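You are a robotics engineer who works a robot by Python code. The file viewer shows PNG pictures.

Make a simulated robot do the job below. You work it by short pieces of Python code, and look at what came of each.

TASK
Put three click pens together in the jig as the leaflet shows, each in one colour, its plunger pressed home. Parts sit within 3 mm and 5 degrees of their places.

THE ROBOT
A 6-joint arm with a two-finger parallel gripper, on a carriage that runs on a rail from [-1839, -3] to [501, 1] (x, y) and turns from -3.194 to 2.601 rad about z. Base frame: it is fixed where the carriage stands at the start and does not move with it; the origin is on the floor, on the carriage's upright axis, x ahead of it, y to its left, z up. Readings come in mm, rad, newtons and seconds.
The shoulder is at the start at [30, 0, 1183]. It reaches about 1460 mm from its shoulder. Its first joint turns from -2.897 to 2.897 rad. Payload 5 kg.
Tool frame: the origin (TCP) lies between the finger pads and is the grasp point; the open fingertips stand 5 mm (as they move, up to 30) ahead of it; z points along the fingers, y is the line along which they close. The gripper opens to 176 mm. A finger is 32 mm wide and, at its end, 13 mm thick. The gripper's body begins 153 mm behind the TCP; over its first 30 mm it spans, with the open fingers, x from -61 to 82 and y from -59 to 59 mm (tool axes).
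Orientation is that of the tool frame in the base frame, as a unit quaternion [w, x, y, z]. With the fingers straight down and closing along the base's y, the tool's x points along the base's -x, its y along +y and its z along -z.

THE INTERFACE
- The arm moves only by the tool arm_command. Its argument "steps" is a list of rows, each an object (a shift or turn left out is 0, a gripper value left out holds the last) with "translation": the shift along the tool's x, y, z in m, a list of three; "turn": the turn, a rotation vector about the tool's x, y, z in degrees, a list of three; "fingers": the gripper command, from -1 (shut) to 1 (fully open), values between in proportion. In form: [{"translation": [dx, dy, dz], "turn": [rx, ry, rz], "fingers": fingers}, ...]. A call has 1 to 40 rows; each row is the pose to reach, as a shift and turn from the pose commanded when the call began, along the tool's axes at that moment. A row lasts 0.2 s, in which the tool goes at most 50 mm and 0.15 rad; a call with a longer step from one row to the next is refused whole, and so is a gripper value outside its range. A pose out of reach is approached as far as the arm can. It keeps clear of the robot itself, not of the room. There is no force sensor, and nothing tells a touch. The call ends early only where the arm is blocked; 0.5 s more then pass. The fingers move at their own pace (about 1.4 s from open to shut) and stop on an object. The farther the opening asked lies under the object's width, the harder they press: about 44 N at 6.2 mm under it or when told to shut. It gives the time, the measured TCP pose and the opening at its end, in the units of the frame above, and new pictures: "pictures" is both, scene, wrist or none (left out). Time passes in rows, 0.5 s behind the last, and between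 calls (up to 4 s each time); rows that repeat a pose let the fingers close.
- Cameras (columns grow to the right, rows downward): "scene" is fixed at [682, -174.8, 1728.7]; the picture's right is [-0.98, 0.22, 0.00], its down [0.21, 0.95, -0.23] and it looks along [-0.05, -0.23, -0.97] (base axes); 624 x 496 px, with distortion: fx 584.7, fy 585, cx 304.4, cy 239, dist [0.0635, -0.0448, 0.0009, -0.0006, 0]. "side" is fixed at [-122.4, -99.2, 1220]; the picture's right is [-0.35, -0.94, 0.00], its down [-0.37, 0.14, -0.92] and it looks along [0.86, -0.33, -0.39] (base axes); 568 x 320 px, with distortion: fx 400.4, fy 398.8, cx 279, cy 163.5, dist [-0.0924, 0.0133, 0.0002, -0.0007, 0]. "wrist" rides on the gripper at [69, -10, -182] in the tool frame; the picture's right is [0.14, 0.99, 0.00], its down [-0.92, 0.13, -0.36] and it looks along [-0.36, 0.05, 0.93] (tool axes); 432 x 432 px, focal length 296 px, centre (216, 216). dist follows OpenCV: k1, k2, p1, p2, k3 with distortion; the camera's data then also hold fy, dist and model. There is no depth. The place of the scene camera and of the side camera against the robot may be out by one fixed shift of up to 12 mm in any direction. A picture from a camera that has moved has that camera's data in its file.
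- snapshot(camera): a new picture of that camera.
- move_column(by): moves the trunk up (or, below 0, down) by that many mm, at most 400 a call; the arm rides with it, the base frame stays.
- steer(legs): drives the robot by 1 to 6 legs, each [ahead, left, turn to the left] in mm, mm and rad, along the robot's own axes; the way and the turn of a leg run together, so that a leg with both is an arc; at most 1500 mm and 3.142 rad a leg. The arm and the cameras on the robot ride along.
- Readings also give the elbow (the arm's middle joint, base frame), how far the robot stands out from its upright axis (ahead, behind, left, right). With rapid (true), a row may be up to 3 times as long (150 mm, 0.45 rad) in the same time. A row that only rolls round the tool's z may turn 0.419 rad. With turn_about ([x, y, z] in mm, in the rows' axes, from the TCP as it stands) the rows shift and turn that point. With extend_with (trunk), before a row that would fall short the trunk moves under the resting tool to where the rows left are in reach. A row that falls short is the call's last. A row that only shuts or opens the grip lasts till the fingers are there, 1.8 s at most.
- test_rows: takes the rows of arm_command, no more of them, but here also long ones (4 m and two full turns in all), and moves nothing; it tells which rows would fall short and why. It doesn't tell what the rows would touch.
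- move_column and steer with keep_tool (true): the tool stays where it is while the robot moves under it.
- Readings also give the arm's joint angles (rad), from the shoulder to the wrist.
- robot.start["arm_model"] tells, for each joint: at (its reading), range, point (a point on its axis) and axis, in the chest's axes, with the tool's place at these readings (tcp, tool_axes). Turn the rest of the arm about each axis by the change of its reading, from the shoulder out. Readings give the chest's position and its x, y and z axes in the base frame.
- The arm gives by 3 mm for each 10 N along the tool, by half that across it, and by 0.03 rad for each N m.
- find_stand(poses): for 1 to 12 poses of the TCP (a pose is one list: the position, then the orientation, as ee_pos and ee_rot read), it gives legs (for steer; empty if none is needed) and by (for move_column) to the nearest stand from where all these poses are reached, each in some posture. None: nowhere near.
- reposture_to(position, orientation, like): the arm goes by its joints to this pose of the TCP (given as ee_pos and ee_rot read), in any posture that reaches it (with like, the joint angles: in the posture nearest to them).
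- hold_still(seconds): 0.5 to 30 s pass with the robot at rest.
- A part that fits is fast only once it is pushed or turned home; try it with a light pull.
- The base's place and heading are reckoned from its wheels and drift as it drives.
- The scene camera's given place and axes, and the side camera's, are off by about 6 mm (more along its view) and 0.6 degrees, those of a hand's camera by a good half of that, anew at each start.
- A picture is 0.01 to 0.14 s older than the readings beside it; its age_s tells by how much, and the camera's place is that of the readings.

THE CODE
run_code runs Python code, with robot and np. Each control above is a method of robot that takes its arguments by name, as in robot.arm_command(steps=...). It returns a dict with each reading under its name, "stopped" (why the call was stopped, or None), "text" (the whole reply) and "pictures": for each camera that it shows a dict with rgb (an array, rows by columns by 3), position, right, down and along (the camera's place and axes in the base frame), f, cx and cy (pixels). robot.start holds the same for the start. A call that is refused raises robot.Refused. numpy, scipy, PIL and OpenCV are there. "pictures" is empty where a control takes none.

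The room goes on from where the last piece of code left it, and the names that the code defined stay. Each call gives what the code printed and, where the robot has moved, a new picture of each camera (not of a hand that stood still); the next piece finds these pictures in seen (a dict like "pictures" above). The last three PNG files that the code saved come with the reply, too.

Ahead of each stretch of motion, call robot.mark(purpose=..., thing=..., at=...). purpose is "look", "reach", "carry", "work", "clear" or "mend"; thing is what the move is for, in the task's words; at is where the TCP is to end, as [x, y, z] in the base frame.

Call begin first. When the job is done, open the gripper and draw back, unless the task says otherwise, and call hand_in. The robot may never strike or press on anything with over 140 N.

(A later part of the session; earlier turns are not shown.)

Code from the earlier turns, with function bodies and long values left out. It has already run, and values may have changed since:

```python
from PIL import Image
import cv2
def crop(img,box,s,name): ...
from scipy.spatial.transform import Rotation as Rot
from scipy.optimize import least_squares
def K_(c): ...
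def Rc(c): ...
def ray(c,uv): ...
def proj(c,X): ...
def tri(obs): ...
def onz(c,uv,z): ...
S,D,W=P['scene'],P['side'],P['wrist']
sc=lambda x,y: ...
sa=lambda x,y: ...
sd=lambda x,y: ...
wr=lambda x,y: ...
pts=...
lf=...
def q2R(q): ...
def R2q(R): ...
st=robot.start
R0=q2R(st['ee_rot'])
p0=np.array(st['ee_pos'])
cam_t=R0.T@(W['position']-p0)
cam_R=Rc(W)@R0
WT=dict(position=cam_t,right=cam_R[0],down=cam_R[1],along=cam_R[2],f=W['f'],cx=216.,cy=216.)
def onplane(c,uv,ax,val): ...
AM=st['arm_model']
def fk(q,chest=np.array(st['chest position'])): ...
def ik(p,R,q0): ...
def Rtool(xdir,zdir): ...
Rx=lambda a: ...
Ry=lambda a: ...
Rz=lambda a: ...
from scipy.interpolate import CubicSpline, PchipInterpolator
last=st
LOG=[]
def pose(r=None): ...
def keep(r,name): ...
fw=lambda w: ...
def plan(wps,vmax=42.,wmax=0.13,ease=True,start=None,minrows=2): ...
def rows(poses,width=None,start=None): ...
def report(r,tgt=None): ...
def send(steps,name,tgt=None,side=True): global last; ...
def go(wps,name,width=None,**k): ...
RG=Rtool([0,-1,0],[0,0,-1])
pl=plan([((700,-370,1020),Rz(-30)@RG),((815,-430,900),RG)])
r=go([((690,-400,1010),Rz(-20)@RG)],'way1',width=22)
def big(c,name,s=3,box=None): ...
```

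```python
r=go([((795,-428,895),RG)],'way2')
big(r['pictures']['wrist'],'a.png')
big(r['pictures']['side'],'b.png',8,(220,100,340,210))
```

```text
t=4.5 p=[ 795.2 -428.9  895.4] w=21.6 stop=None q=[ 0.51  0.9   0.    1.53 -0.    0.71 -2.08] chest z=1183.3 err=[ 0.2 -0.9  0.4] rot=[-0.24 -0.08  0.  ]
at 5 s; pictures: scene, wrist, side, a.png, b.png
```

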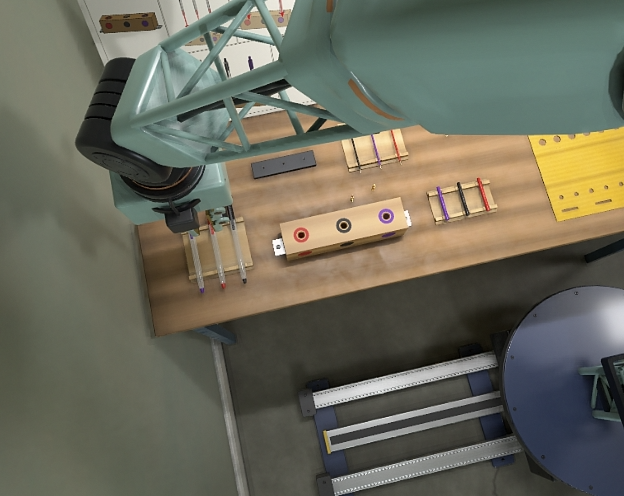

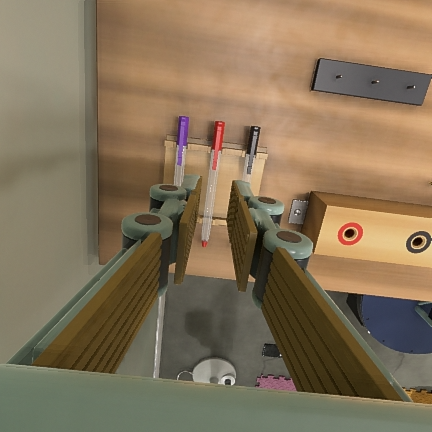

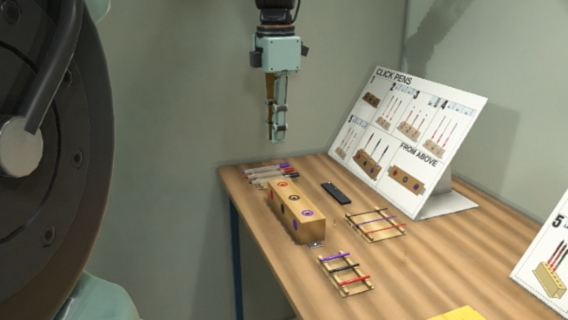

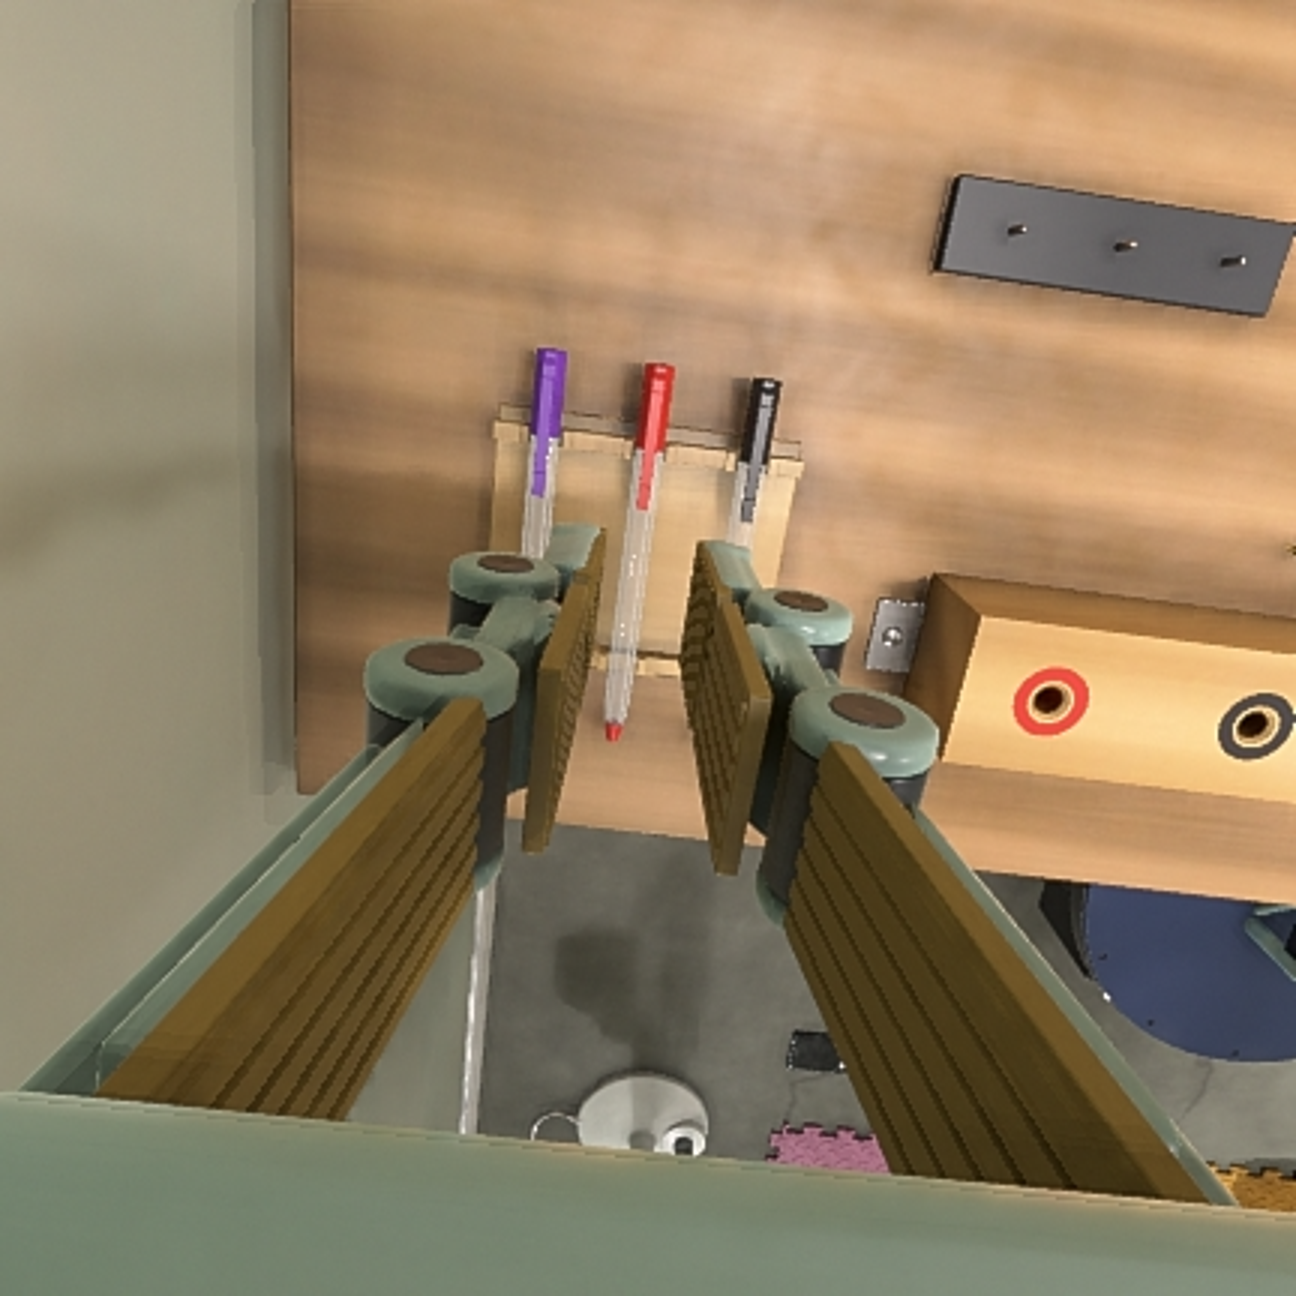

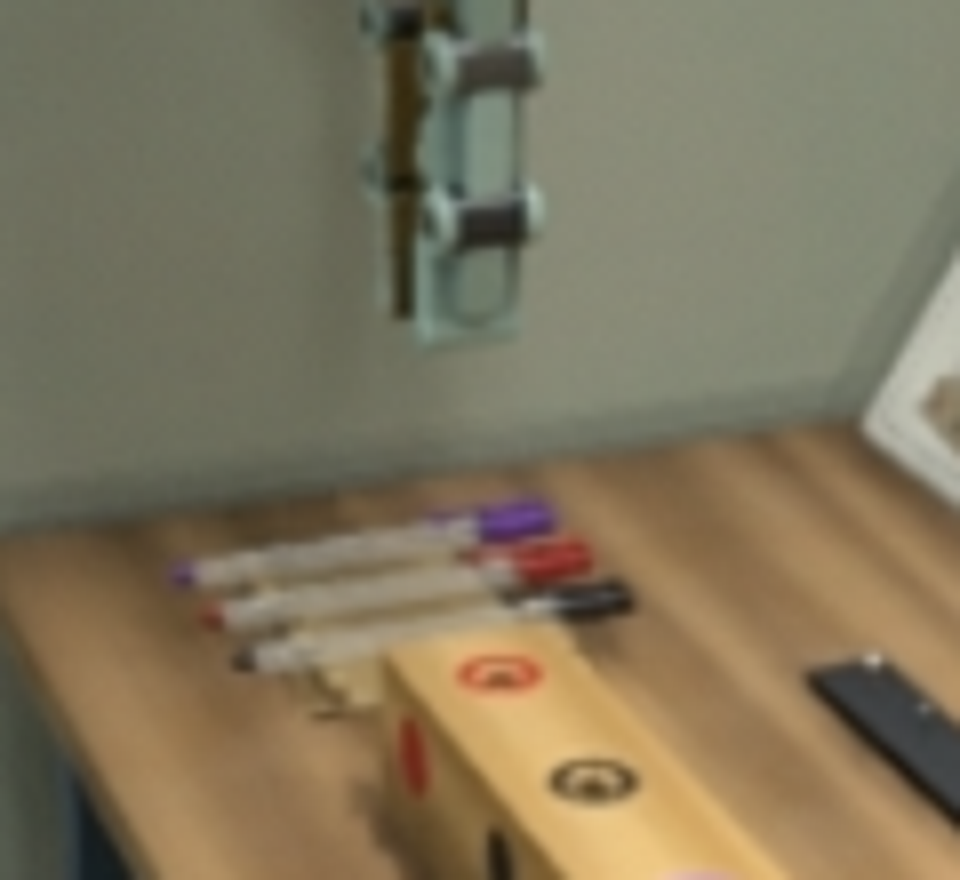

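```python
from scipy.ndimage import map_coordinates, gaussian_filter
def samp(img,uv,order=3):
    uv=np.asarray(uv,float);sh=uv.shape[:-1];uv=uv.reshape(-1,2)
    return np.stack([map_coordinates(img[...,k].astype(float),[uv[:,1],uv[:,0]],order=order,mode='nearest') for k in range(3)],-1).reshape(*sh,3)
def ringfit(c,uv,z=820.,r0=12.,dr=2.2,vis=None):
    C=onz(c,uv,z)
    th=np.linspace(0,2*np.pi,48,endpoint=False)
    for it in range(3):
        rr=np.linspace(r0-dr,r0+dr,41)
        X=C+np.stack([np.outer(np.cos(th),rr),np.outer(np.sin(th),rr),np.zeros((48,41))],-1)
        I=samp(c['rgb'],proj(c,X.reshape(-1,3)).reshape(48,41,2))@np.array([.3,.59,.11])
        lo=I[:,:4].mean(1,keepdims=True);hi=I[:,-4:].mean(1,keepdims=True)
        fr=np.clip((I-lo)/(hi-lo+1e-6),0,1)
        re=rr[-1]-fr.mean(1)*(rr[-1]-rr[0])
        A=np.c_[np.cos(th),np.sin(th),np.ones(48)]
        s=least_squares(lambda x:A@x-re,[0,0,r0],loss='soft_l1',f_scale=.15).x
        C=C+[s[0],s[1],0];r0=s[2]
    return proj(c,C),r0,np.std(A@s-re)
W0,W1,W2=[l['pics']['wrist'] for l in LOG[:3]]
OBS={}  # name -> list of (viewkey,uv,sigma)
def add(name,key,uv,sig=.5): 
    OBS.setdefault(name,{})[key]=(np.array(uv,float),sig)
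t3=lambda x,y:(x/3-.5,y/3-.5)
for name,key,c,uv in [('hk',0,W0,wr(289,660)),('hp',0,W0,wr(275,422)),('hr',1,W1,t3(725,467)),('hk',1,W1,t3(889,431)),('hp',1,W1,t3(1059,395)),('hr',2,W2,t3(1050,700)),('hk',2,W2,t3(1255,725)),
   ('hr','S',S,sc(525,579)),('hk','S',S,sc(695,541)),('hp','S',S,sc(865,504))]:
    u,r0,e=ringfit(c,uv);print(name,key,u,np.array(uv),round(r0,2),round(e,2));add(name,key,u,.15)
crop(W1['rgb'],(80,0,300,220),6,'a.png');crop(W2['rgb'],(150,45,432,280),5,'b.png');crop(W1['rgb'],(270,0,432,170),8,'c.png')
```

```text
hk 0 [ 57.21 131.84] [ 57.3 131.5] 11.94 0.2
hp 0 [54.49 84.03] [54.5 83.9] 11.91 0.21
hr 1 [241.47 155.77] [241.17 155.17] 12.09 0.16
hk 1 [296.31 143.79] [295.83 143.17] 12.0 0.14
hp 1 [352.67 131.5 ] [352.5  131.17] 11.99 0.15
hr 2 [349.8 233.6] [349.5  232.83] 11.96 0.11
hk 2 [418.17 241.87] [417.83 241.17] 11.9 0.16
hr S [300.76 234.48] [300.75 234.25] 12.28 0.15
hk S [343.31 225.09] [343.25 224.75] 12.3 0.16
hp S [385.72 215.66] [385.75 215.5 ] 12.34 0.11
at 5 s; pictures: a.png, b.png, c.png
```

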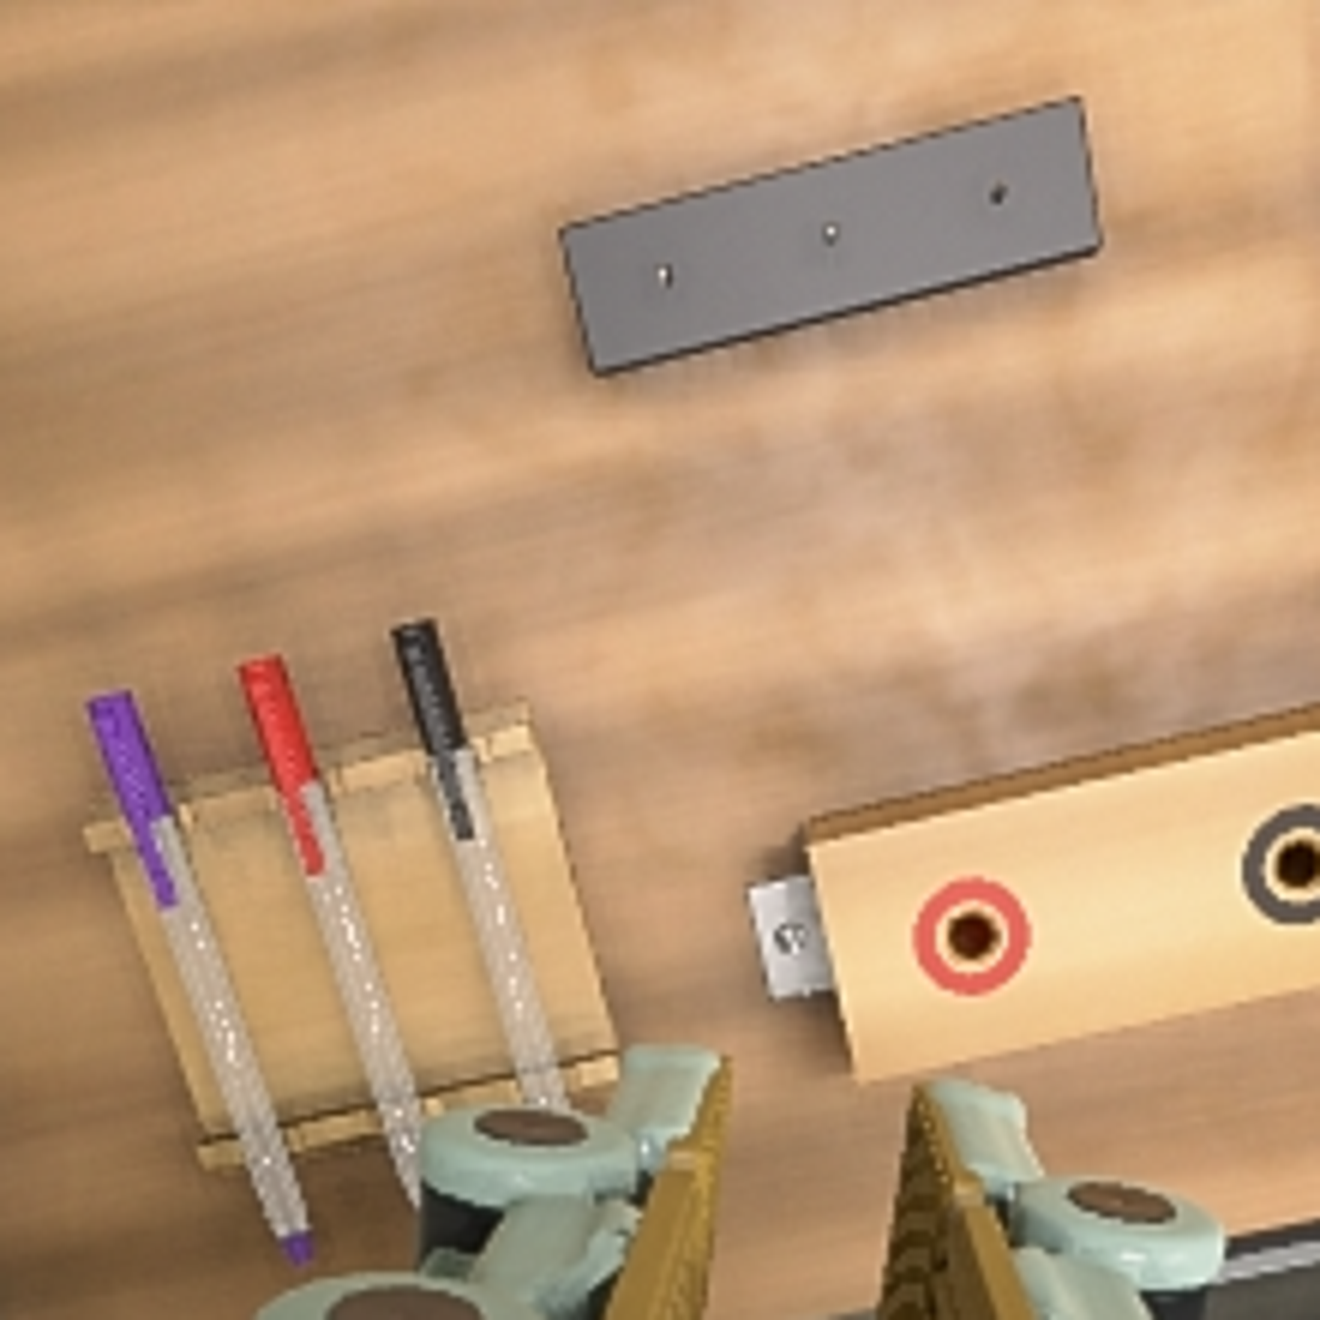

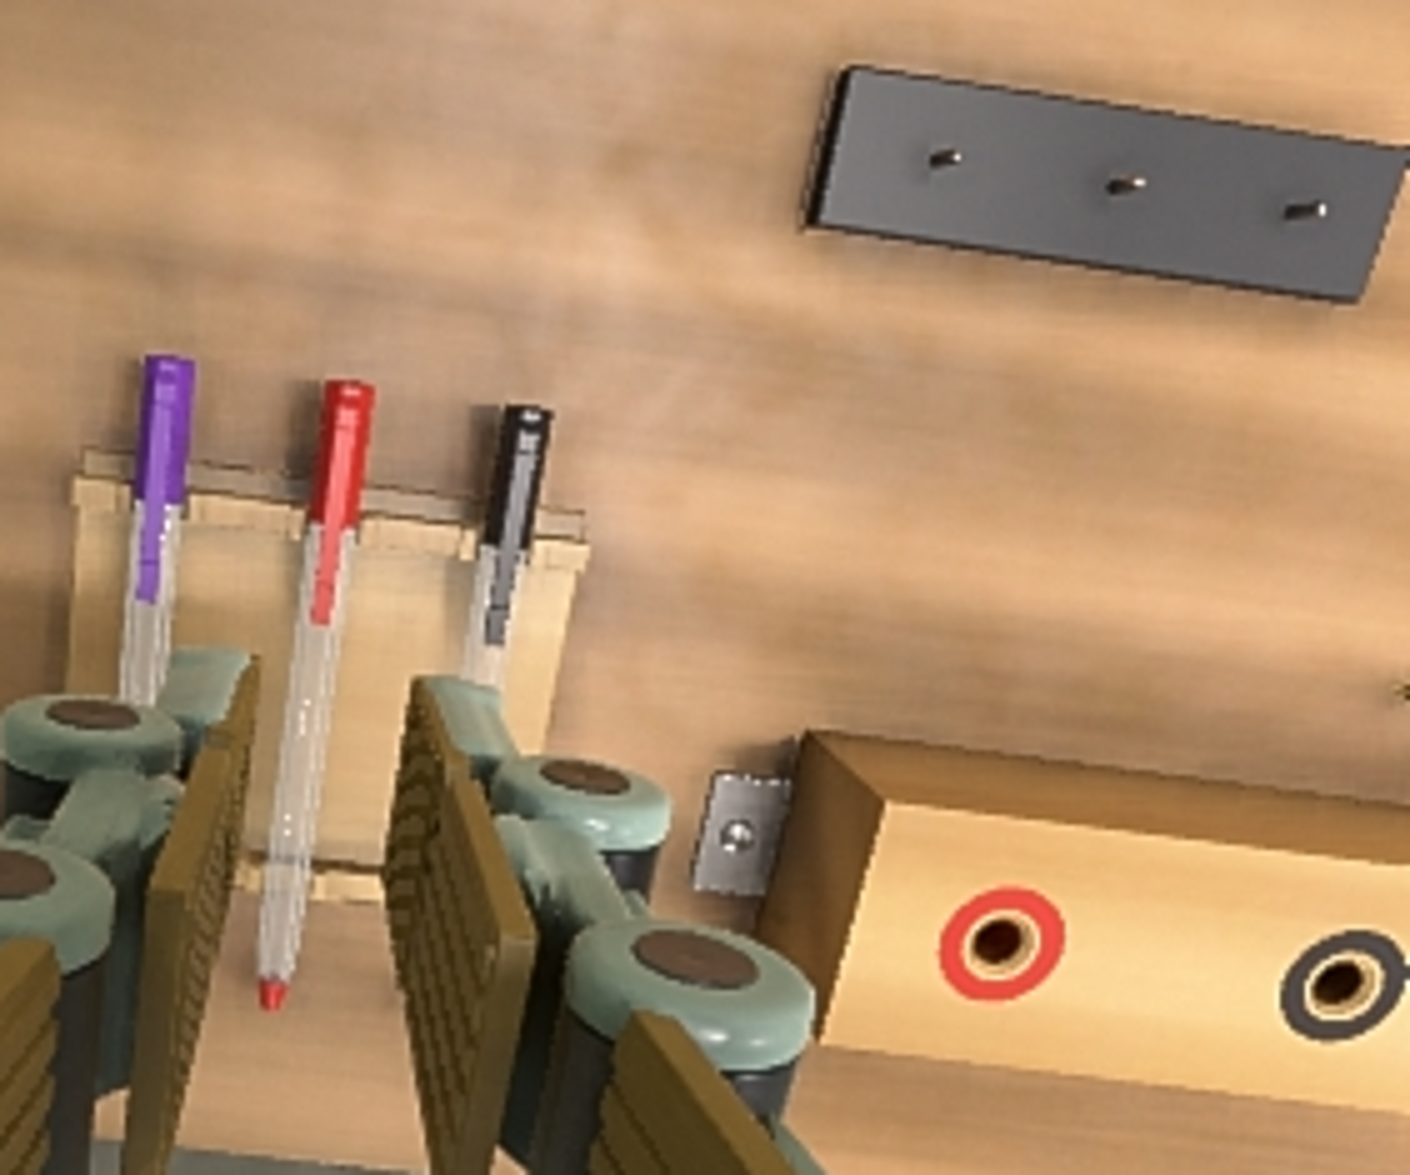

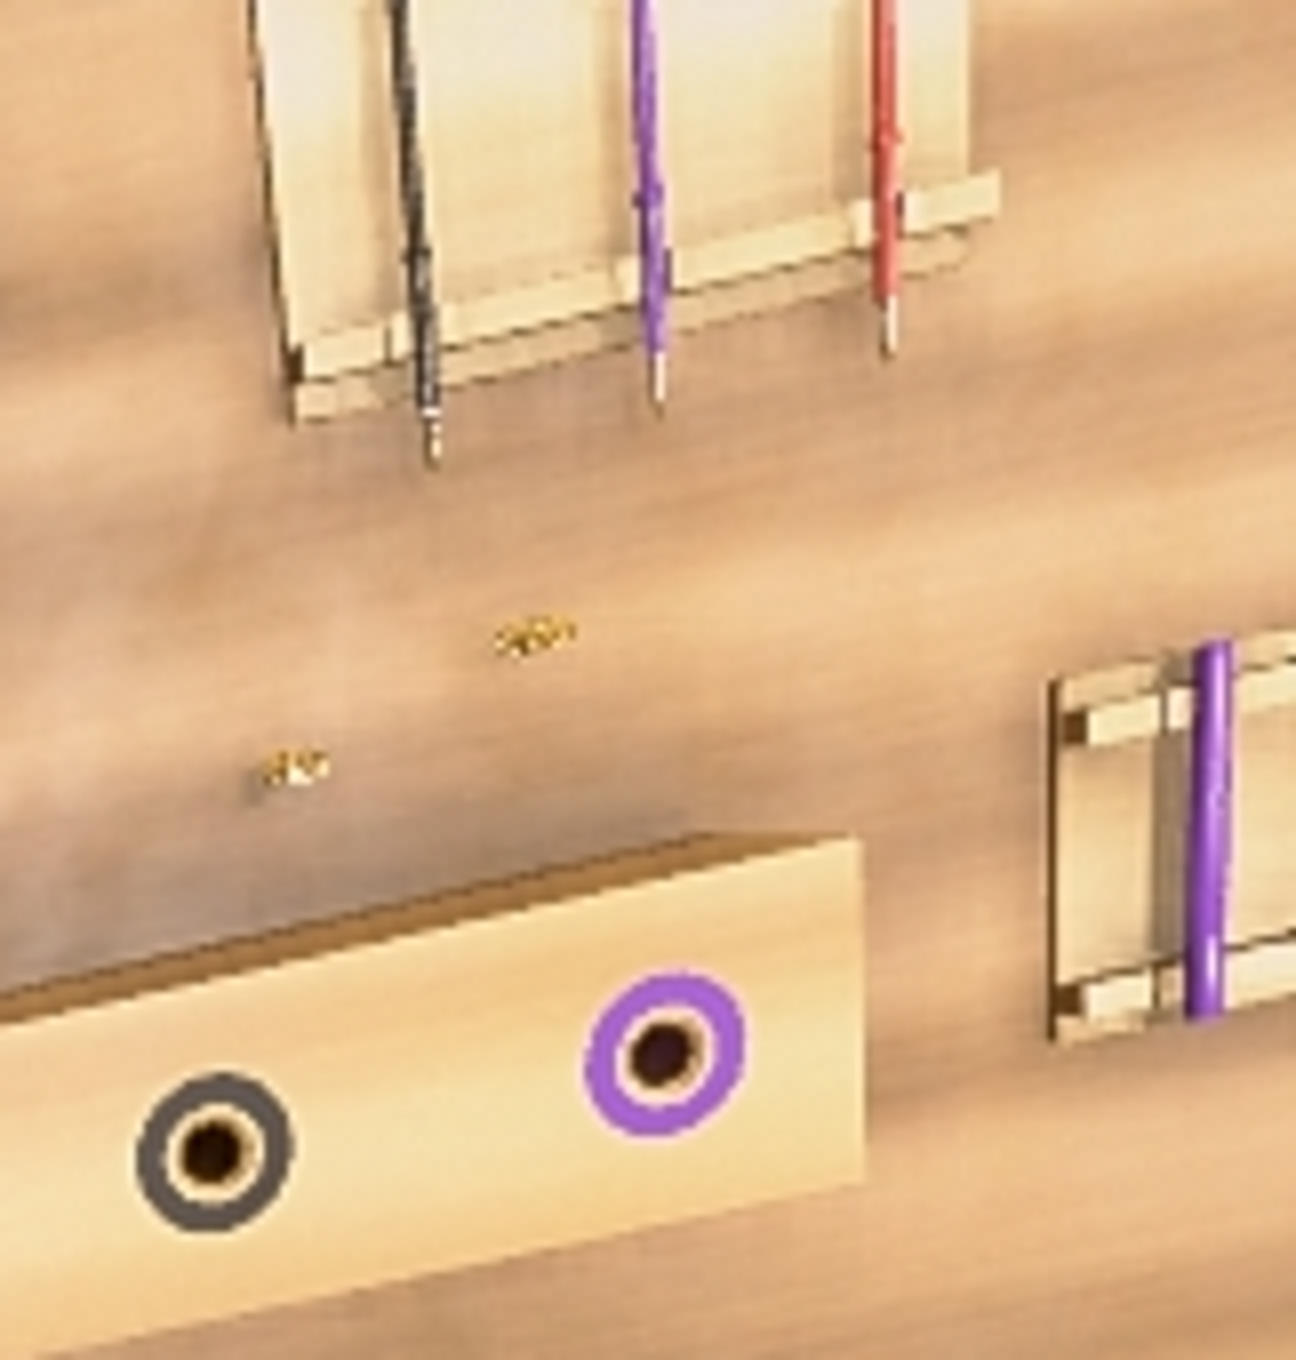

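```python
a1=lambda x,y:(80+x/6-.5,y/6-.5)
b2=lambda x,y:(150+x/5-.5,45+y/5-.5)
c1=lambda x,y:(270+x/8-.5,y/8-.5)
def addm(name,*lst,sig=.5):
    for key,uv in lst: add(name,key,uv,sig if key!='D' else sig*1.2)
addm('hr',('D',sd(367,240)),sig=.3);addm('hk',('D',sd(449,333)),sig=.3);addm('hp',('D',sd(543,441)),sig=.3)
addm('j_bl',(1,a1(808,847)),(2,b2(886,801)),('S',sc(440,534)))
addm('j_fl',(1,a1(858,1083)),(2,b2(820,1043)),('S',sc(467,656)),('D',sd(267,219)))
addm('j_br',(0,wr(181,300)),(1,c1(861,837)),('S',sc(921,429)),('D',sd(669,478)))
addm('j_fr',(0,wr(360,332)),(1,c1(864,1182)),('S',sc(953,551)),('D',sd(500,515)))
addm('j_bl0',(1,a1(806,823)),(2,b2(805,731)),sig=.8)
addm('pl_bl',(1,a1(561,230)),(2,b2(849,67)),('S',sa(90,427)),('D',sd(706,225)))
addm('pl_br',(1,a1(1081,97)),('S',sa(582,320)),('D',sd(848,352)))
addm('pl_fr',(1,a1(1103,243)),(2,b2(1359,302)),('S',sa(610,437)),('D',sd(783,369)))
addm('pl_fl',(1,a1(594,372)),(2,b2(815,227)),('S',sa(113,542)),('D',sd(636,236)))
addm('bp_top',(1,a1(108,694)),(2,b2(171,357)),('S',sc(72,492)),('D',sd(413,101)))
addm('br_top',(1,a1(259,658)),(2,b2(351,382)),('S',sc(154,474)),('D',sd(447,136)))
addm('bk_top',(1,a1(412,623)),(2,b2(529,408)),('S',sc(237,456)),('D',sd(483,173)))
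addm('bp_tip',(0,wr(498,1298)),(1,a1(302,1264)),('S',sc(128,812)),('D',sd(80,155)))
addm('br_tip',(0,wr(497,1219)),(2,b2(271,1008)),('S',sc(214,793)),('D',sd(104,192)))
addm('bk_tip',(0,wr(496,1138)),('S',sc(300,773)),('D',sd(133,231)))
addm('pp_a',(0,wr(181,28)),(1,c1(1216,641)),('S',sc(1073,387)),('D',sd(838,725)))
addm('pp_b',(0,wr(387,59)),(1,c1(1204,1020)),('S',sc(1109,520)),('D',sd(636,772)))
for n,k in [('pk_a','plu k a'),('pk_b','plu k b'),('pr_a','plu r a'),('pr_b','plu r b'),('rk_top','ref k top'),('rp_top','ref p top'),('rr_top','ref r top'),('s3_top','spr3 top'),('s3_bot','spr3 bot')]:
    addm(n,('S',pts[k][0][1]),('D',pts[k][1][1]))
addm('rk_tip',(0,wr(56,440)),(1,c1(434,467)),('S',sa(968,508)),sig=.7)
addm('rp_tip',(0,wr(44,320)),(1,c1(659,413)),('S',sa(1131,474)),sig=.7)
addm('rr_tip',(0,wr(33,195)),(1,c1(890,360)),('S',sc(926,300)),sig=.7)
addm('s2_top',(0,wr(115,401)),(1,c1(563,631)),('S',sa(1077,603)),('D',sd(733,484)),sig=.9)
addm('s2_bot',(0,wr(161,406)),(1,c1(508,641)),('S',sa(1060,636)),('D',sd(733,545)),sig=.9)
addm('s1_top',(0,wr(166,537)),(1,c1(315,764)),('S',sa(900,690)),sig=.9)
addm('s1_bot',(1,c1(275,772)),('S',sa(893,726)),sig=.9)
addm('lf_bl',('S',lf['bl'][0][1]),('D',lf['bl'][1][1]));addm('lf_br',('S',lf['br'][0][1]),('D',lf['br'][1][1]))
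addm('tab_c',(0,(127,293)),(1,t3(272,735)),(2,t3(299,794)),('S',(155,335)),sig=1.)
# symmetric finger features in the wrist picture (left, right)
def blobc(img,uv,r=(14,6)):
    u,v=[int(round(x)) for x in uv];sub=img[v-r[1]-2:v+r[1]+3,u-r[0]-2:u+r[0]+3].astype(float)
    d=sub[...,0]-sub[...,1]; w=np.clip((d-np.percentile(d,15))/(np.percentile(d,85)-np.percentile(d,15)),0,1); w[w<.25]=0
    yy,xx=np.mgrid[v-r[1]-2:v+r[1]+3,u-r[0]-2:u+r[0]+3]; return np.array([(w*xx).sum(),(w*yy).sum()])/w.sum()
SYM=[(blobc(W2['rgb'],t3(507,563),(9,3)),blobc(W2['rgb'],t3(801,601),(9,3))),(blobc(W2['rgb'],t3(443,658),(13,5)),blobc(W2['rgb'],t3(868,709),(13,5)))]
print(SYM,[t3(507,563),t3(801,601),t3(443,658),t3(868,709)])
fr=lambda x,y:(312+x/6-.5,180+y/6-.5); fl=lambda x,y:(x/6-.5,140+y/6-.5)
# open pads: (left top, right top, left bottom, right bottom) at tip and at the pad's rear
QUAD=[dict(uv=[fl(470,176),fr(229,147),fl(484,455),fr(150,402)],x0=[16,88,4],prior=[(16,.7),(88,1.),(4.5,1.5)]),
      dict(uv=[fl(258,268),fr(440,285),fl(283,605),fr(330,592)],x0=[16,88,-40],prior=[(16,.7),(88,1.),(-40,10)])]
camR0=Rot.from_matrix(np.mean([Rc(l['pics']['wrist'])@l['R'] for l in LOG],0)).as_matrix()
camt0=np.mean([l['R'].T@(l['pics']['wrist']['position']-l['p']) for l in LOG],0)
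print(camt0,[l['R'].T@(l['pics']['wrist']['position']-l['p']) for l in LOG])
print([np.degrees(Rot.from_matrix(Rc(l['pics']['wrist'])@l['R']@camR0.T).as_rotvec()) for l in LOG])
```

```text
[(array([168.37, 185.3 ]), array([267.66, 197.87])), (array([146.64, 218.12]), array([290.64, 234.5 ]))] [(168.5, 187.16666666666666), (266.5, 199.83333333333334), (147.16666666666666, 218.83333333333334), (288.8333333333333, 235.83333333333334)]
[  68.75   -9.02 -183.23] [array([  68.6,   -9.1, -182.5]), array([  68.76,   -9.4 , -184.39]), array([  68.88,   -8.56, -182.8 ])]
[array([ 0.02, -0.08,  0.01]), array([-0.03,  0.12,  0.1 ]), array([ 0.01, -0.04, -0.11])]
at 5 s; pictures: none, as the robot has not moved
```

```python
def tcp_from_cam(c,t=None,R=None):
    t=camt0 if t is None else t; R=camR0 if R is None else R
    Rt=Rot.from_matrix(Rc(c).T@R).as_matrix(); return c['position']-Rt@t,Rt
tg=[(LOG[0]['p'],LOG[0]['R']),(np.array([690,-400,1010.]),Rz(-20)@RG),(np.array([795,-428,895.]),RG)]
cmd=[(LOG[0]['p'],LOG[0]['R'])]
for i in (1,2):
    pm,Rm=LOG[i-1]['p'],LOG[i-1]['R'];pc,Rc_=cmd[-1]
    cmd.append((pc+Rc_@Rm.T@(tg[i][0]-pm),Rc_@Rm.T@tg[i][1]))
for l,(pc,Rc_) in zip(LOG,cmd):
    p,R=tcp_from_cam(l['pics']['wrist'])
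    print('read-cmd',l['p']-pc,np.degrees(Rot.from_matrix(l['R']@Rc_.T).as_rotvec()),' cam-cmd',p-pc,np.degrees(Rot.from_matrix(R@Rc_.T).as_rotvec()))
for i in range(2):
    s_=robot.snapshot(camera='wrist');c=s_['pictures']['wrist'];print(c['position'],c['along']*100,s_.get('ee_pos'),np.abs(c['rgb'].astype(float)-W2['rgb']).mean())
print(W2['position'],W2['along']*100,seen['wrist']['position']); print(last['text'])
```

```text
read-cmd [0. 0. 0.] [0. 0. 0.]  cam-cmd [ 0.16  0.21 -0.71] [ 0.08 -0.01  0.04]
read-cmd [ 0.3  1.1 -0.8] [0.35 0.1  0.21]  cam-cmd [1.05 0.78 0.33] [ 0.29 -0.04  0.26]
read-cmd [ 0.4   1.27 -0.77] [0.1  0.02 0.21]  cam-cmd [-0.2   1.16 -1.19] [0.1  0.1  0.12]
[ 803.5 -497.  1078.5] [ -4.86  35.54 -93.35] None 7.077208719135802
[ 803.5 -497.  1078.5] [ -4.86  35.54 -93.35] None 2.588416638088706
[ 803.5 -497.  1078.5] [ -4.86  35.54 -93.35] [ 803.5 -497.  1078.5]
time_s: 4.5
ee_pos: [795.2, -428.9, 895.4]
ee_rot: [-0.001, -0.707, 0.707, -0.002]
gripper_width: 21.6
joint angles: [0.51, 0.895, 0.0, 1.534, -0.003, 0.71, -2.077]
elbow: [496.9, -262.2, 1553.6]
joints allow a turn about the tool's z of: [5.061, -0.873]
trunk travel left (down, up): [-150.0, 200.0]
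robot x, y, heading: [4.2, -0.7, 0.001]
stands out: [866.0, 2070.0, 332.0, 518.0]
chest position: [-1.0, 0.8, 1183.3]
chest axes: [[1.0, 0.0, 0.0], [0.0, 1.0, -0.0001], [0.0, 0.0001, 1.0]]
at 5 s; pictures: none, as the robot has not moved
```

```python
import scipy.sparse as sp
def fused(l):
    p,R=tcp_from_cam(l['pics']['wrist'])
    return (p+l['p'])/2,Rot.from_matrix([R,l['R']]).mean().as_matrix()
def pj(pos,Rm,c,X):
    Xc=(X-pos)@Rm.T;x=Xc[...,0]/Xc[...,2];y=Xc[...,1]/Xc[...,2]
    if 'dist' in c:
        k1,k2,p1,p2,k3=c['dist'];r2=x*x+y*y;g=1+k1*r2+k2*r2*r2
        x,y=x*g+2*p1*x*y+p2*(r2+2*x*x),y*g+p1*(r2+2*y*y)+2*p2*x*y
    return np.stack([c['f']*x+c['cx'],c.get('fy',c['f'])*y+c['cy']],-1)
def proj(c,X): return pj(np.array(c['position'],float),Rc(c),c,np.array(X,float)).squeeze()
def rv(v): return cv2.Rodrigues(np.asarray(v,float))[0]
def mkcam(base,pos,Rm):
    d=dict(base);d.update(position=pos,right=Rm[0],down=Rm[1],along=Rm[2]);return d
S_R=Rot.from_matrix(Rc(S)).as_matrix();D_R=Rot.from_matrix(Rc(D)).as_matrix()
PT={};CAL={}
LEVEL=[['hr','hk','hp','j_bl','j_fl','j_br','j_fr'],['pl_bl','pl_br','pl_fr','pl_fl'],['bp_top','br_top','bk_top','bp_tip','br_tip','bk_tip'],['pp_a','pp_b','pk_a','pk_b','pr_a','pr_b'],['rk_top','rp_top','rr_top','rk_tip','rp_tip','rr_tip'],['j_bl0','tab_c','s1_bot','s2_bot','s3_bot']]
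VP={}
def BA(verbose=True):
    global WTc,Sc,Dc,camt,camR
    views=sorted({k for o in OBS.values() for k in o if not isinstance(k,str)})
    names=[n for n in OBS if len(OBS[n])>=2]
    F={v:fused(LOG[v]) for v in views}
    def cam0(k): return S if k=='S' else D if k=='D' else LOG[k]['pics']['wrist']
    X0=np.array([PT[n] if n in PT else tri([(cam0(k),uv) for k,(uv,s) in OBS[n].items()])[0] for n in names])
    ob={}
    for i,n in enumerate(names):
        for k,(uv,s) in OBS[n].items(): ob.setdefault(k,[]).append((i,uv[0],uv[1],s))
    ob={k:np.array(v) for k,v in ob.items()}
    nv=len(views);ex0=np.r_[[18,20,-15,18,22,-60.],np.ravel([q['x0'] for q in QUAD])]
    x0=np.r_[np.zeros(18+6*nv),ex0,X0.ravel()];ie=18+6*nv;ix=ie+len(ex0)
    def cams(x):
        ct=camt0+x[0:3];cR=rv(x[3:6]*.01)@camR0
        C={'S':(S['position']+x[6:9],rv(x[9:12]*.01)@S_R,S),'D':(D['position']+x[12:15],rv(x[15:18]*.01)@D_R,D)};T={}
        for j,v in enumerate(views):
            d=x[18+6*j:24+6*j];p=F[v][0]+d[:3];R=rv(d[3:]*.01)@F[v][1];T[v]=(p,R)
            C[v]=(p+R@ct,cR@R.T,W)
        return ct,cR,C,T
    def f(x):
        ct,cR,C,T=cams(x);X=x[ix:].reshape(-1,3);res=[]
        for k,o in ob.items(): res.append(((pj(*C[k],X[o[:,0].astype(int)])-o[:,1:3])/o[:,3:4]).ravel())
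        e=x[ie:ix]
        for j,(l,r_) in enumerate(SYM):
            a=e[3*j:3*j+3];res.append((pj(ct,cR,W,np.array([a*[1,-1,1],a]))-np.array([l,r_])).ravel()/.4);res.append([(a[0]-19)/3])
        for j,q in enumerate(QUAD):
            a=e[6+3*j:9+3*j];res.append((pj(ct,cR,W,a*np.array([[1,-1,1],[1,1,1],[-1,-1,1],[-1,1,1]]))-np.array(q['uv'])).ravel()/.7)
            res.append([(a[i]-m)/s for i,(m,s) in enumerate(q['prior'])])
        res+= [x[0:3]/2.5,x[3:6]/.5,x[6:9]/10,x[9:12]/1.,x[12:15]/10,x[15:18]/1.]
        d=x[18:ie].reshape(-1,6);res+=[(d[:,:3]/.4).ravel(),(d[:,3:]/.1).ravel()]
        for g in LEVEL:
            z=X[[names.index(n) for n in g if n in names],2];res.append((z-z.mean())/.25)
        return np.concatenate(res)
    r=least_squares(f,x0,loss='soft_l1',f_scale=2.);x=r.x
    cov=np.linalg.inv(r.jac.T@r.jac);sg=np.sqrt(np.diag(cov))
    camt,camR,C,T=cams(x);VP.update(T)
    WTc=mkcam(W,camt,camR);Sc=mkcam(S,*C['S'][:2]);Dc=mkcam(D,*C['D'][:2])
    for i,n in enumerate(names): PT[n]=x[ix+3*i:ix+3*i+3]
    print('cost',round(r.cost,1),'n',len(r.fun)-len(x),'wrist',x[:6],sg[:6],'\nscene',x[6:12],'side',x[12:18],'\nextra',x[ie:ix])
    if verbose:
        for j,v in enumerate(views): print('view',v,x[18+6*j:24+6*j])
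        for i,n in enumerate(names):
            print(n,PT[n],sg[ix+3*i:ix+3*i+3],{k:np.round(pj(*C[k],PT[n])-uv,1).tolist() for k,(uv,s) in OBS[n].items()} if verbose>1 else '')
SYM=[(np.array(t3(507,563)),np.array(t3(801,601))),(np.array(t3(443,658)),np.array(t3(868,709)))]
BA(2)
```

```text
cost 30.9 n 185 wrist [-2.31  0.98  1.98 -0.18 -0.04 -0.57] [0.72 0.32 1.72 0.22 0.13 0.13] 
scene [ 13.74  -7.59 -10.95   1.     0.22  -0.08] side [11.17 -3.5  -1.33  0.41  0.79 -0.25] 
extra [ 17.01  28.83 -15.66  17.07  30.42 -65.56  15.82  88.26   3.42  16.02  90.09 -35.43]
view 0 [ 0.03  0.15  0.12  0.01 -0.01  0.02]
view 1 [-0.05 -0.09 -0.39  0.   -0.02  0.03]
view 2 [-0.01 -0.04  0.27 -0.02  0.01 -0.03]
hk [ 587.24 -393.88  813.03] [0.59 0.59 1.75] {0: [0.1, 0.0], 1: [-0.0, -0.0], 2: [-0.0, 0.0], 'S': [0.0, -0.1], 'D': [0.1, 0.2]}
hp [ 517.51 -394.07  812.97] [0.73 0.65 1.74] {0: [0.0, 0.0], 1: [0.0, -0.0], 'S': [0.0, 0.0], 'D': [0.0, 0.2]}
hr [ 656.91 -393.59  812.94] [0.46 0.55 1.75] {1: [0.1, -0.0], 2: [-0.1, 0.0], 'S': [-0.0, -0.1], 'D': [0.1, 0.1]}
j_bl [ 686.85 -419.43  812.89] [0.55 0.66 1.76] {1: [-0.0, -0.2], 2: [0.2, 0.3], 'S': [-0.6, 0.0]}
j_fl [ 686.58 -368.07  812.91] [0.54 0.63 1.76] {1: [0.2, -0.3], 2: [0.2, 0.0], 'S': [-0.4, 0.3], 'D': [-0.4, -0.4]}
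j_br [ 487.68 -419.6   812.9 ] [0.88 0.81 1.76] {0: [-0.3, -0.2], 1: [-0.2, 0.3], 'S': [0.1, 0.1], 'D': [0.3, -0.3]}
j_fr [ 488.26 -367.97  812.91] [0.91 0.76 1.76] {0: [-0.1, -0.9], 1: [-0.4, 0.2], 'S': [-0.1, 0.0], 'D': [-0.1, -0.6]}
j_bl0 [ 686.94 -418.41  760.71] [0.9  0.94 2.1 ] {1: [0.5, -0.3], 2: [-0.4, 0.0]}
pl_bl [ 711.9  -546.2   767.49] [0.6  0.91 1.94] {1: [-0.1, -0.1], 2: [0.3, 0.1], 'S': [-0.3, -0.0], 'D': [-0.5, -0.2]}
pl_br [ 603.08 -546.65  767.57] [0.81 1.01 1.95] {1: [-0.1, 0.1], 'S': [0.0, 0.1], 'D': [0.6, 0.4]}
pl_fr [ 602.65 -519.82  767.54] [0.79 0.91 1.93] {1: [-0.1, 0.5], 2: [0.1, -0.3], 'S': [0.2, -0.2], 'D': [-0.2, 0.1]}
pl_fl [ 711.75 -518.99  767.55] [0.58 0.85 1.94] {1: [0.1, 0.3], 2: [0.0, -0.4], 'S': [0.1, 0.3], 'D': [0.0, -0.1]}
bp_top [ 831.41 -479.23  777.77] [0.58 0.73 2.  ] {1: [0.0, 0.0], 2: [0.1, -0.1], 'S': [-0.2, 0.1], 'D': [0.1, 0.4]}
br_top [ 796.61 -479.32  777.76] [0.54 0.74 2.  ] {1: [0.0, 0.1], 2: [0.0, -0.1], 'S': [-0.0, 0.2], 'D': [0.0, 0.1]}
bk_top [ 761.71 -479.2   777.76] [0.53 0.75 2.  ] {1: [0.1, 0.0], 2: [0.1, -0.2], 'S': [-0.2, 0.4], 'D': [-0.1, -0.0]}
bp_tip [ 831.78 -342.83  777.74] [0.69 0.68 2.  ] {0: [0.2, 0.3], 1: [-0.1, -0.1], 'S': [0.2, -0.1], 'D': [-0.1, -0.0]}
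br_tip [ 796.37 -343.24  777.7 ] [0.59 0.66 1.99] {0: [0.0, 0.3], 2: [-0.2, 0.3], 'S': [0.4, -0.4], 'D': [0.3, -0.1]}
bk_tip [ 761.41 -343.27  777.73] [0.78 0.76 2.  ] {0: [0.1, 0.2], 'S': [0.1, -0.1], 'D': [-0.0, -0.1]}
pp_a [ 412.93 -433.38  775.83] [1.09 0.93 1.86] {0: [0.1, -0.1], 1: [0.1, -0.0], 'S': [-0.3, 0.1], 'D': [0.0, -0.2]}
pp_b [ 412.98 -373.97  775.86] [1.08 0.87 1.86] {0: [-0.4, 0.1], 1: [-0.1, -0.0], 'S': [0.3, 0.2], 'D': [-0.2, 0.3]}
pk_a [ 377.48 -433.26  775.84] [1.36 1.19 1.87] {'S': [-0.0, 0.2], 'D': [0.3, -0.1]}
pk_b [ 378.62 -374.63  775.84] [1.35 1.09 1.87] {'S': [0.0, -0.1], 'D': [-0.1, -0.1]}
pr_a [ 342.7  -433.43  775.84] [1.45 1.21 1.87] {'S': [0.0, 0.0], 'D': [-0.0, -0.1]}
pr_b [ 343.36 -374.87  775.87] [1.44 1.13 1.87] {'S': [-0.1, 0.1], 'D': [0.1, 0.2]}
rk_top [ 532.74 -597.94  773.01] [1.16 1.43 2.01] {'S': [0.0, -0.1], 'D': [-0.2, -0.0]}
rp_top [ 497.55 -597.53  773.01] [1.22 1.46 2.01] {'S': [0.0, -0.0], 'D': [-0.0, -0.1]}
rr_top [ 463.1  -597.8   773.02] [1.28 1.49 2.01] {'S': [-0.0, 0.0], 'D': [0.1, -0.0]}
s3_top [ 369.81 -525.78  785.28] [1.42 1.45 2.27] {'S': [-0.0, 0.3], 'D': [0.4, -0.2]}
s3_bot [ 369.76 -523.55  760.68] [1.47 1.52 2.09] {'S': [0.2, -0.5], 'D': [-0.8, 0.0]}
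rk_tip [ 532.67 -484.77  773.03] [0.97 1.01 2.01] {0: [-0.0, -0.2], 1: [-0.3, -0.2], 'S': [0.2, 0.4]}
rp_tip [ 497.54 -484.73  773.02] [1.03 1.03 2.01] {0: [-0.1, -0.1], 1: [-0.1, -0.1], 'S': [-0.0, 0.3]}
rr_tip [ 462.45 -484.43  773.01] [1.11 1.06 2.01] {0: [-0.4, -0.3], 1: [-0.2, 0.1], 'S': [-0.1, 0.5]}
s2_top [ 518.29 -456.88  785.13] [1.09 1.11 2.5 ] {0: [0.4, 0.0], 1: [0.3, -0.0], 'S': [-0.4, -0.2], 'D': [0.1, -0.1]}
s2_bot [ 518.36 -457.11  760.72] [1.11 1.1  2.1 ] {0: [-0.0, 0.1], 1: [-0.2, -0.2], 'S': [0.1, 0.0], 'D': [-0.4, 1.1]}
s1_top [ 557.77 -445.95  783.77] [1.1  1.16 3.22] {0: [-0.0, 0.3], 1: [0.1, -0.2], 'S': [0.2, 0.2]}
s1_bot [ 557.93 -445.03  760.7 ] [1.19 1.19 2.1 ] {1: [-0.1, -0.2], 'S': [0.1, 0.3]}
lf_bl [ 899.15 -634.15  762.88] [1.45 1.91 3.36] {'S': [-0.0, 0.1], 'D': [0.2, -0.1]}
lf_br [ 481.22 -631.98  762.14] [1.29 1.71 2.53] {'S': [0.0, -0.1], 'D': [-0.2, 0.1]}
tab_c [ 919.31 -293.77  760.68] [1.07 1.06 2.1 ] {0: [-1.6, 0.4], 1: [0.3, 0.3], 2: [-0.0, 0.1], 'S': [0.2, 0.4]}
at 5 s; pictures: none, as the robot has not moved
```

```python
def wcam(i):
    p,R=VP[i] if i in VP else fused(LOG[i])
    return mkcam(LOG[i]['pics']['wrist'],p+R@camt,camR@R.T)
def overlay(c,P3,box,s,name,img=None,lines=(),col=(0,255,0)):
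    im=np.array(Image.fromarray(c['rgb'] if img is None else img).crop(box).resize(((box[2]-box[0])*s,(box[3]-box[1])*s),Image.BICUBIC))
    tp=lambda X:tuple(int(round(a)) for a in ((proj(c,X)+.5-box[:2])*s))
    for X in P3: cv2.circle(im,tp(X),2,col,-1)
    for L in lines:
        for a,b in zip(L[:-1],L[1:]): cv2.line(im,tp(a),tp(b),col,1,cv2.LINE_AA)
    if name: Image.fromarray(im).save(name)
    return im
for uv,xx in [(t3(606,529),16),(t3(699,542),16),(t3(679,657),-16)]: print(onplane(WTc,uv,0,xx))
tips=lambda z,w:[np.array([[16,s*w/2,z],[16,s*(w/2+13),z],[-16,s*(w/2+13),z],[-16,s*w/2,z],[16,s*w/2,z]]) for s in (-1,1)]
overlay(WTc,[],(165,160,275,240),12,'a.png',img=W2['rgb'],lines=tips(28,21.6))
ims=[]
for i,z,w in [(0,5,176),(1,28,21.6),(2,28,21.6)]:
    p,R=VP[i];u=proj(Dc,p+R@[0,-w/2,z]).astype(int)
    ims.append(overlay(Dc,[],(u[0]-20,u[1]-35,u[0]+20,u[1]+15),11,None,img=LOG[i]['pics']['side']['rgb'],lines=[p+L@R.T for L in tips(z,w)]))
Image.fromarray(np.hstack(ims)).save('b.png')
c2=wcam(2);c1_=wcam(1)
for uv in [b2(72,477),b2(72,502),b2(588,547),b2(585,570),b2(330,872),b2(330,897),b2(160,503),b2(145,601)]: print(onz(c2,uv,777))
print(tri([(c2,b2(84,450)),(c1_,a1(105,797))]),tri([(c2,b2(585,512)),(c1_,a1(526,703))]),tri([(c2,b2(590,547)),(c1_,a1(527,726))]))
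```

```text
[ 16.   -11.41  26.26]
[16.   10.96 25.46]
[-16.    11.    31.04]
[ 848.83 -454.15  777.  ]
[ 848.5  -449.31  777.  ]
[ 745.09 -454.1   777.  ]
[ 744.8  -449.49  777.  ]
[ 787.28 -377.71  777.  ]
[ 786.51 -371.87  777.  ]
[ 831.14 -451.41  777.  ]
[ 832.39 -431.51  777.  ]
(array([ 850.1 , -457.54,  752.82]), [0.8, 0.8]) (array([ 744.44, -458.54,  762.27]), [0.6, 0.6]) (array([ 743.95, -453.47,  772.98]), [0.1, 0.1])
at 5 s; pictures: a.png, b.png
```

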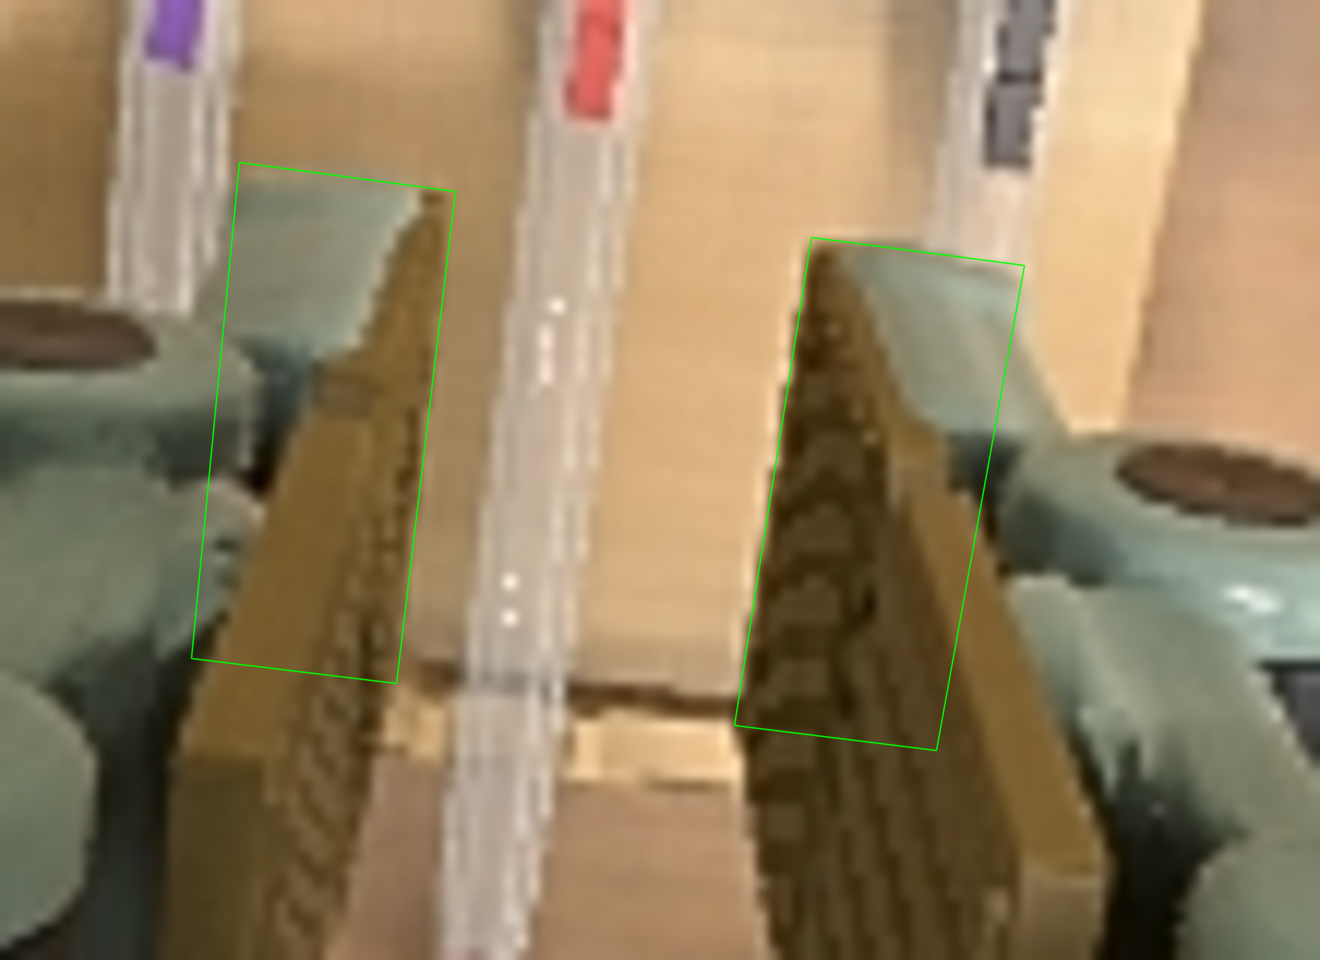

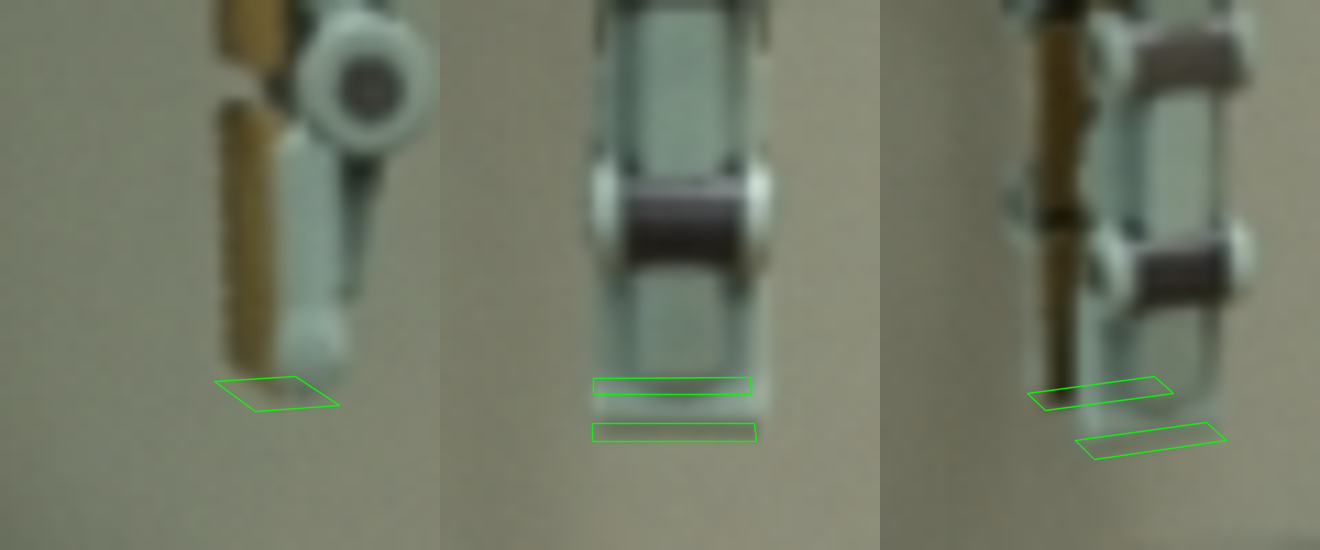

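```python
CMD=[cmd[-1][0]+np.array([0,1.0,-.3]),cmd[-1][1]]
def send(poses,name,width=None,side=True):
    global last,CMD
    r=robot.arm_command(steps=rows(poses,width,start=CMD),pictures='both');last=r
    CMD=[np.array(poses[-1][0],float),poses[-1][1]]
    if side and 'side' not in r['pictures']:
        r['pictures']['side']=robot.snapshot(camera='side')['pictures']['side']
    keep(r,name);l=LOG[-1];l['cmd']=CMD;l['q']=r['joint angles'];l['chest']=r['chest position'];p,R=fused(l)
    print(f"[{len(LOG)-1}] {name} t={r['time_s']} p={p} w={r['gripper_width']} stop={r['stopped']} q={np.array(r['joint angles'])} chest={r['chest position'][2]}\n     err={p-CMD[0]} rot={np.degrees(Rot.from_matrix(R@CMD[1].T).as_rotvec())}")
    return r
def go(wps,name,width=None,**k):
    return send(plan(wps,start=CMD,**k),name,width)
r=go([((831.5,-430,822),RG)],'above purple barrel',width=22)
c=wcam(len(LOG)-1)
overlay(c,[PT['bp_top'],PT['br_top'],PT['bk_top'],PT['bp_tip'],PT['hr']],(130,60,330,300),5,'a.png')
```

```text
[3] above purple barrel t=6.0 p=[ 831.87 -430.84  822.4 ] w=21.6 stop=None q=[ 0.49  1.01  0.    1.44 -0.    0.69 -2.06] chest=1183.3
     err=[ 0.37 -0.84  0.4 ] rot=[-0.12  0.05 -0.08]
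at 6 s; pictures: scene, wrist, side, a.png
```

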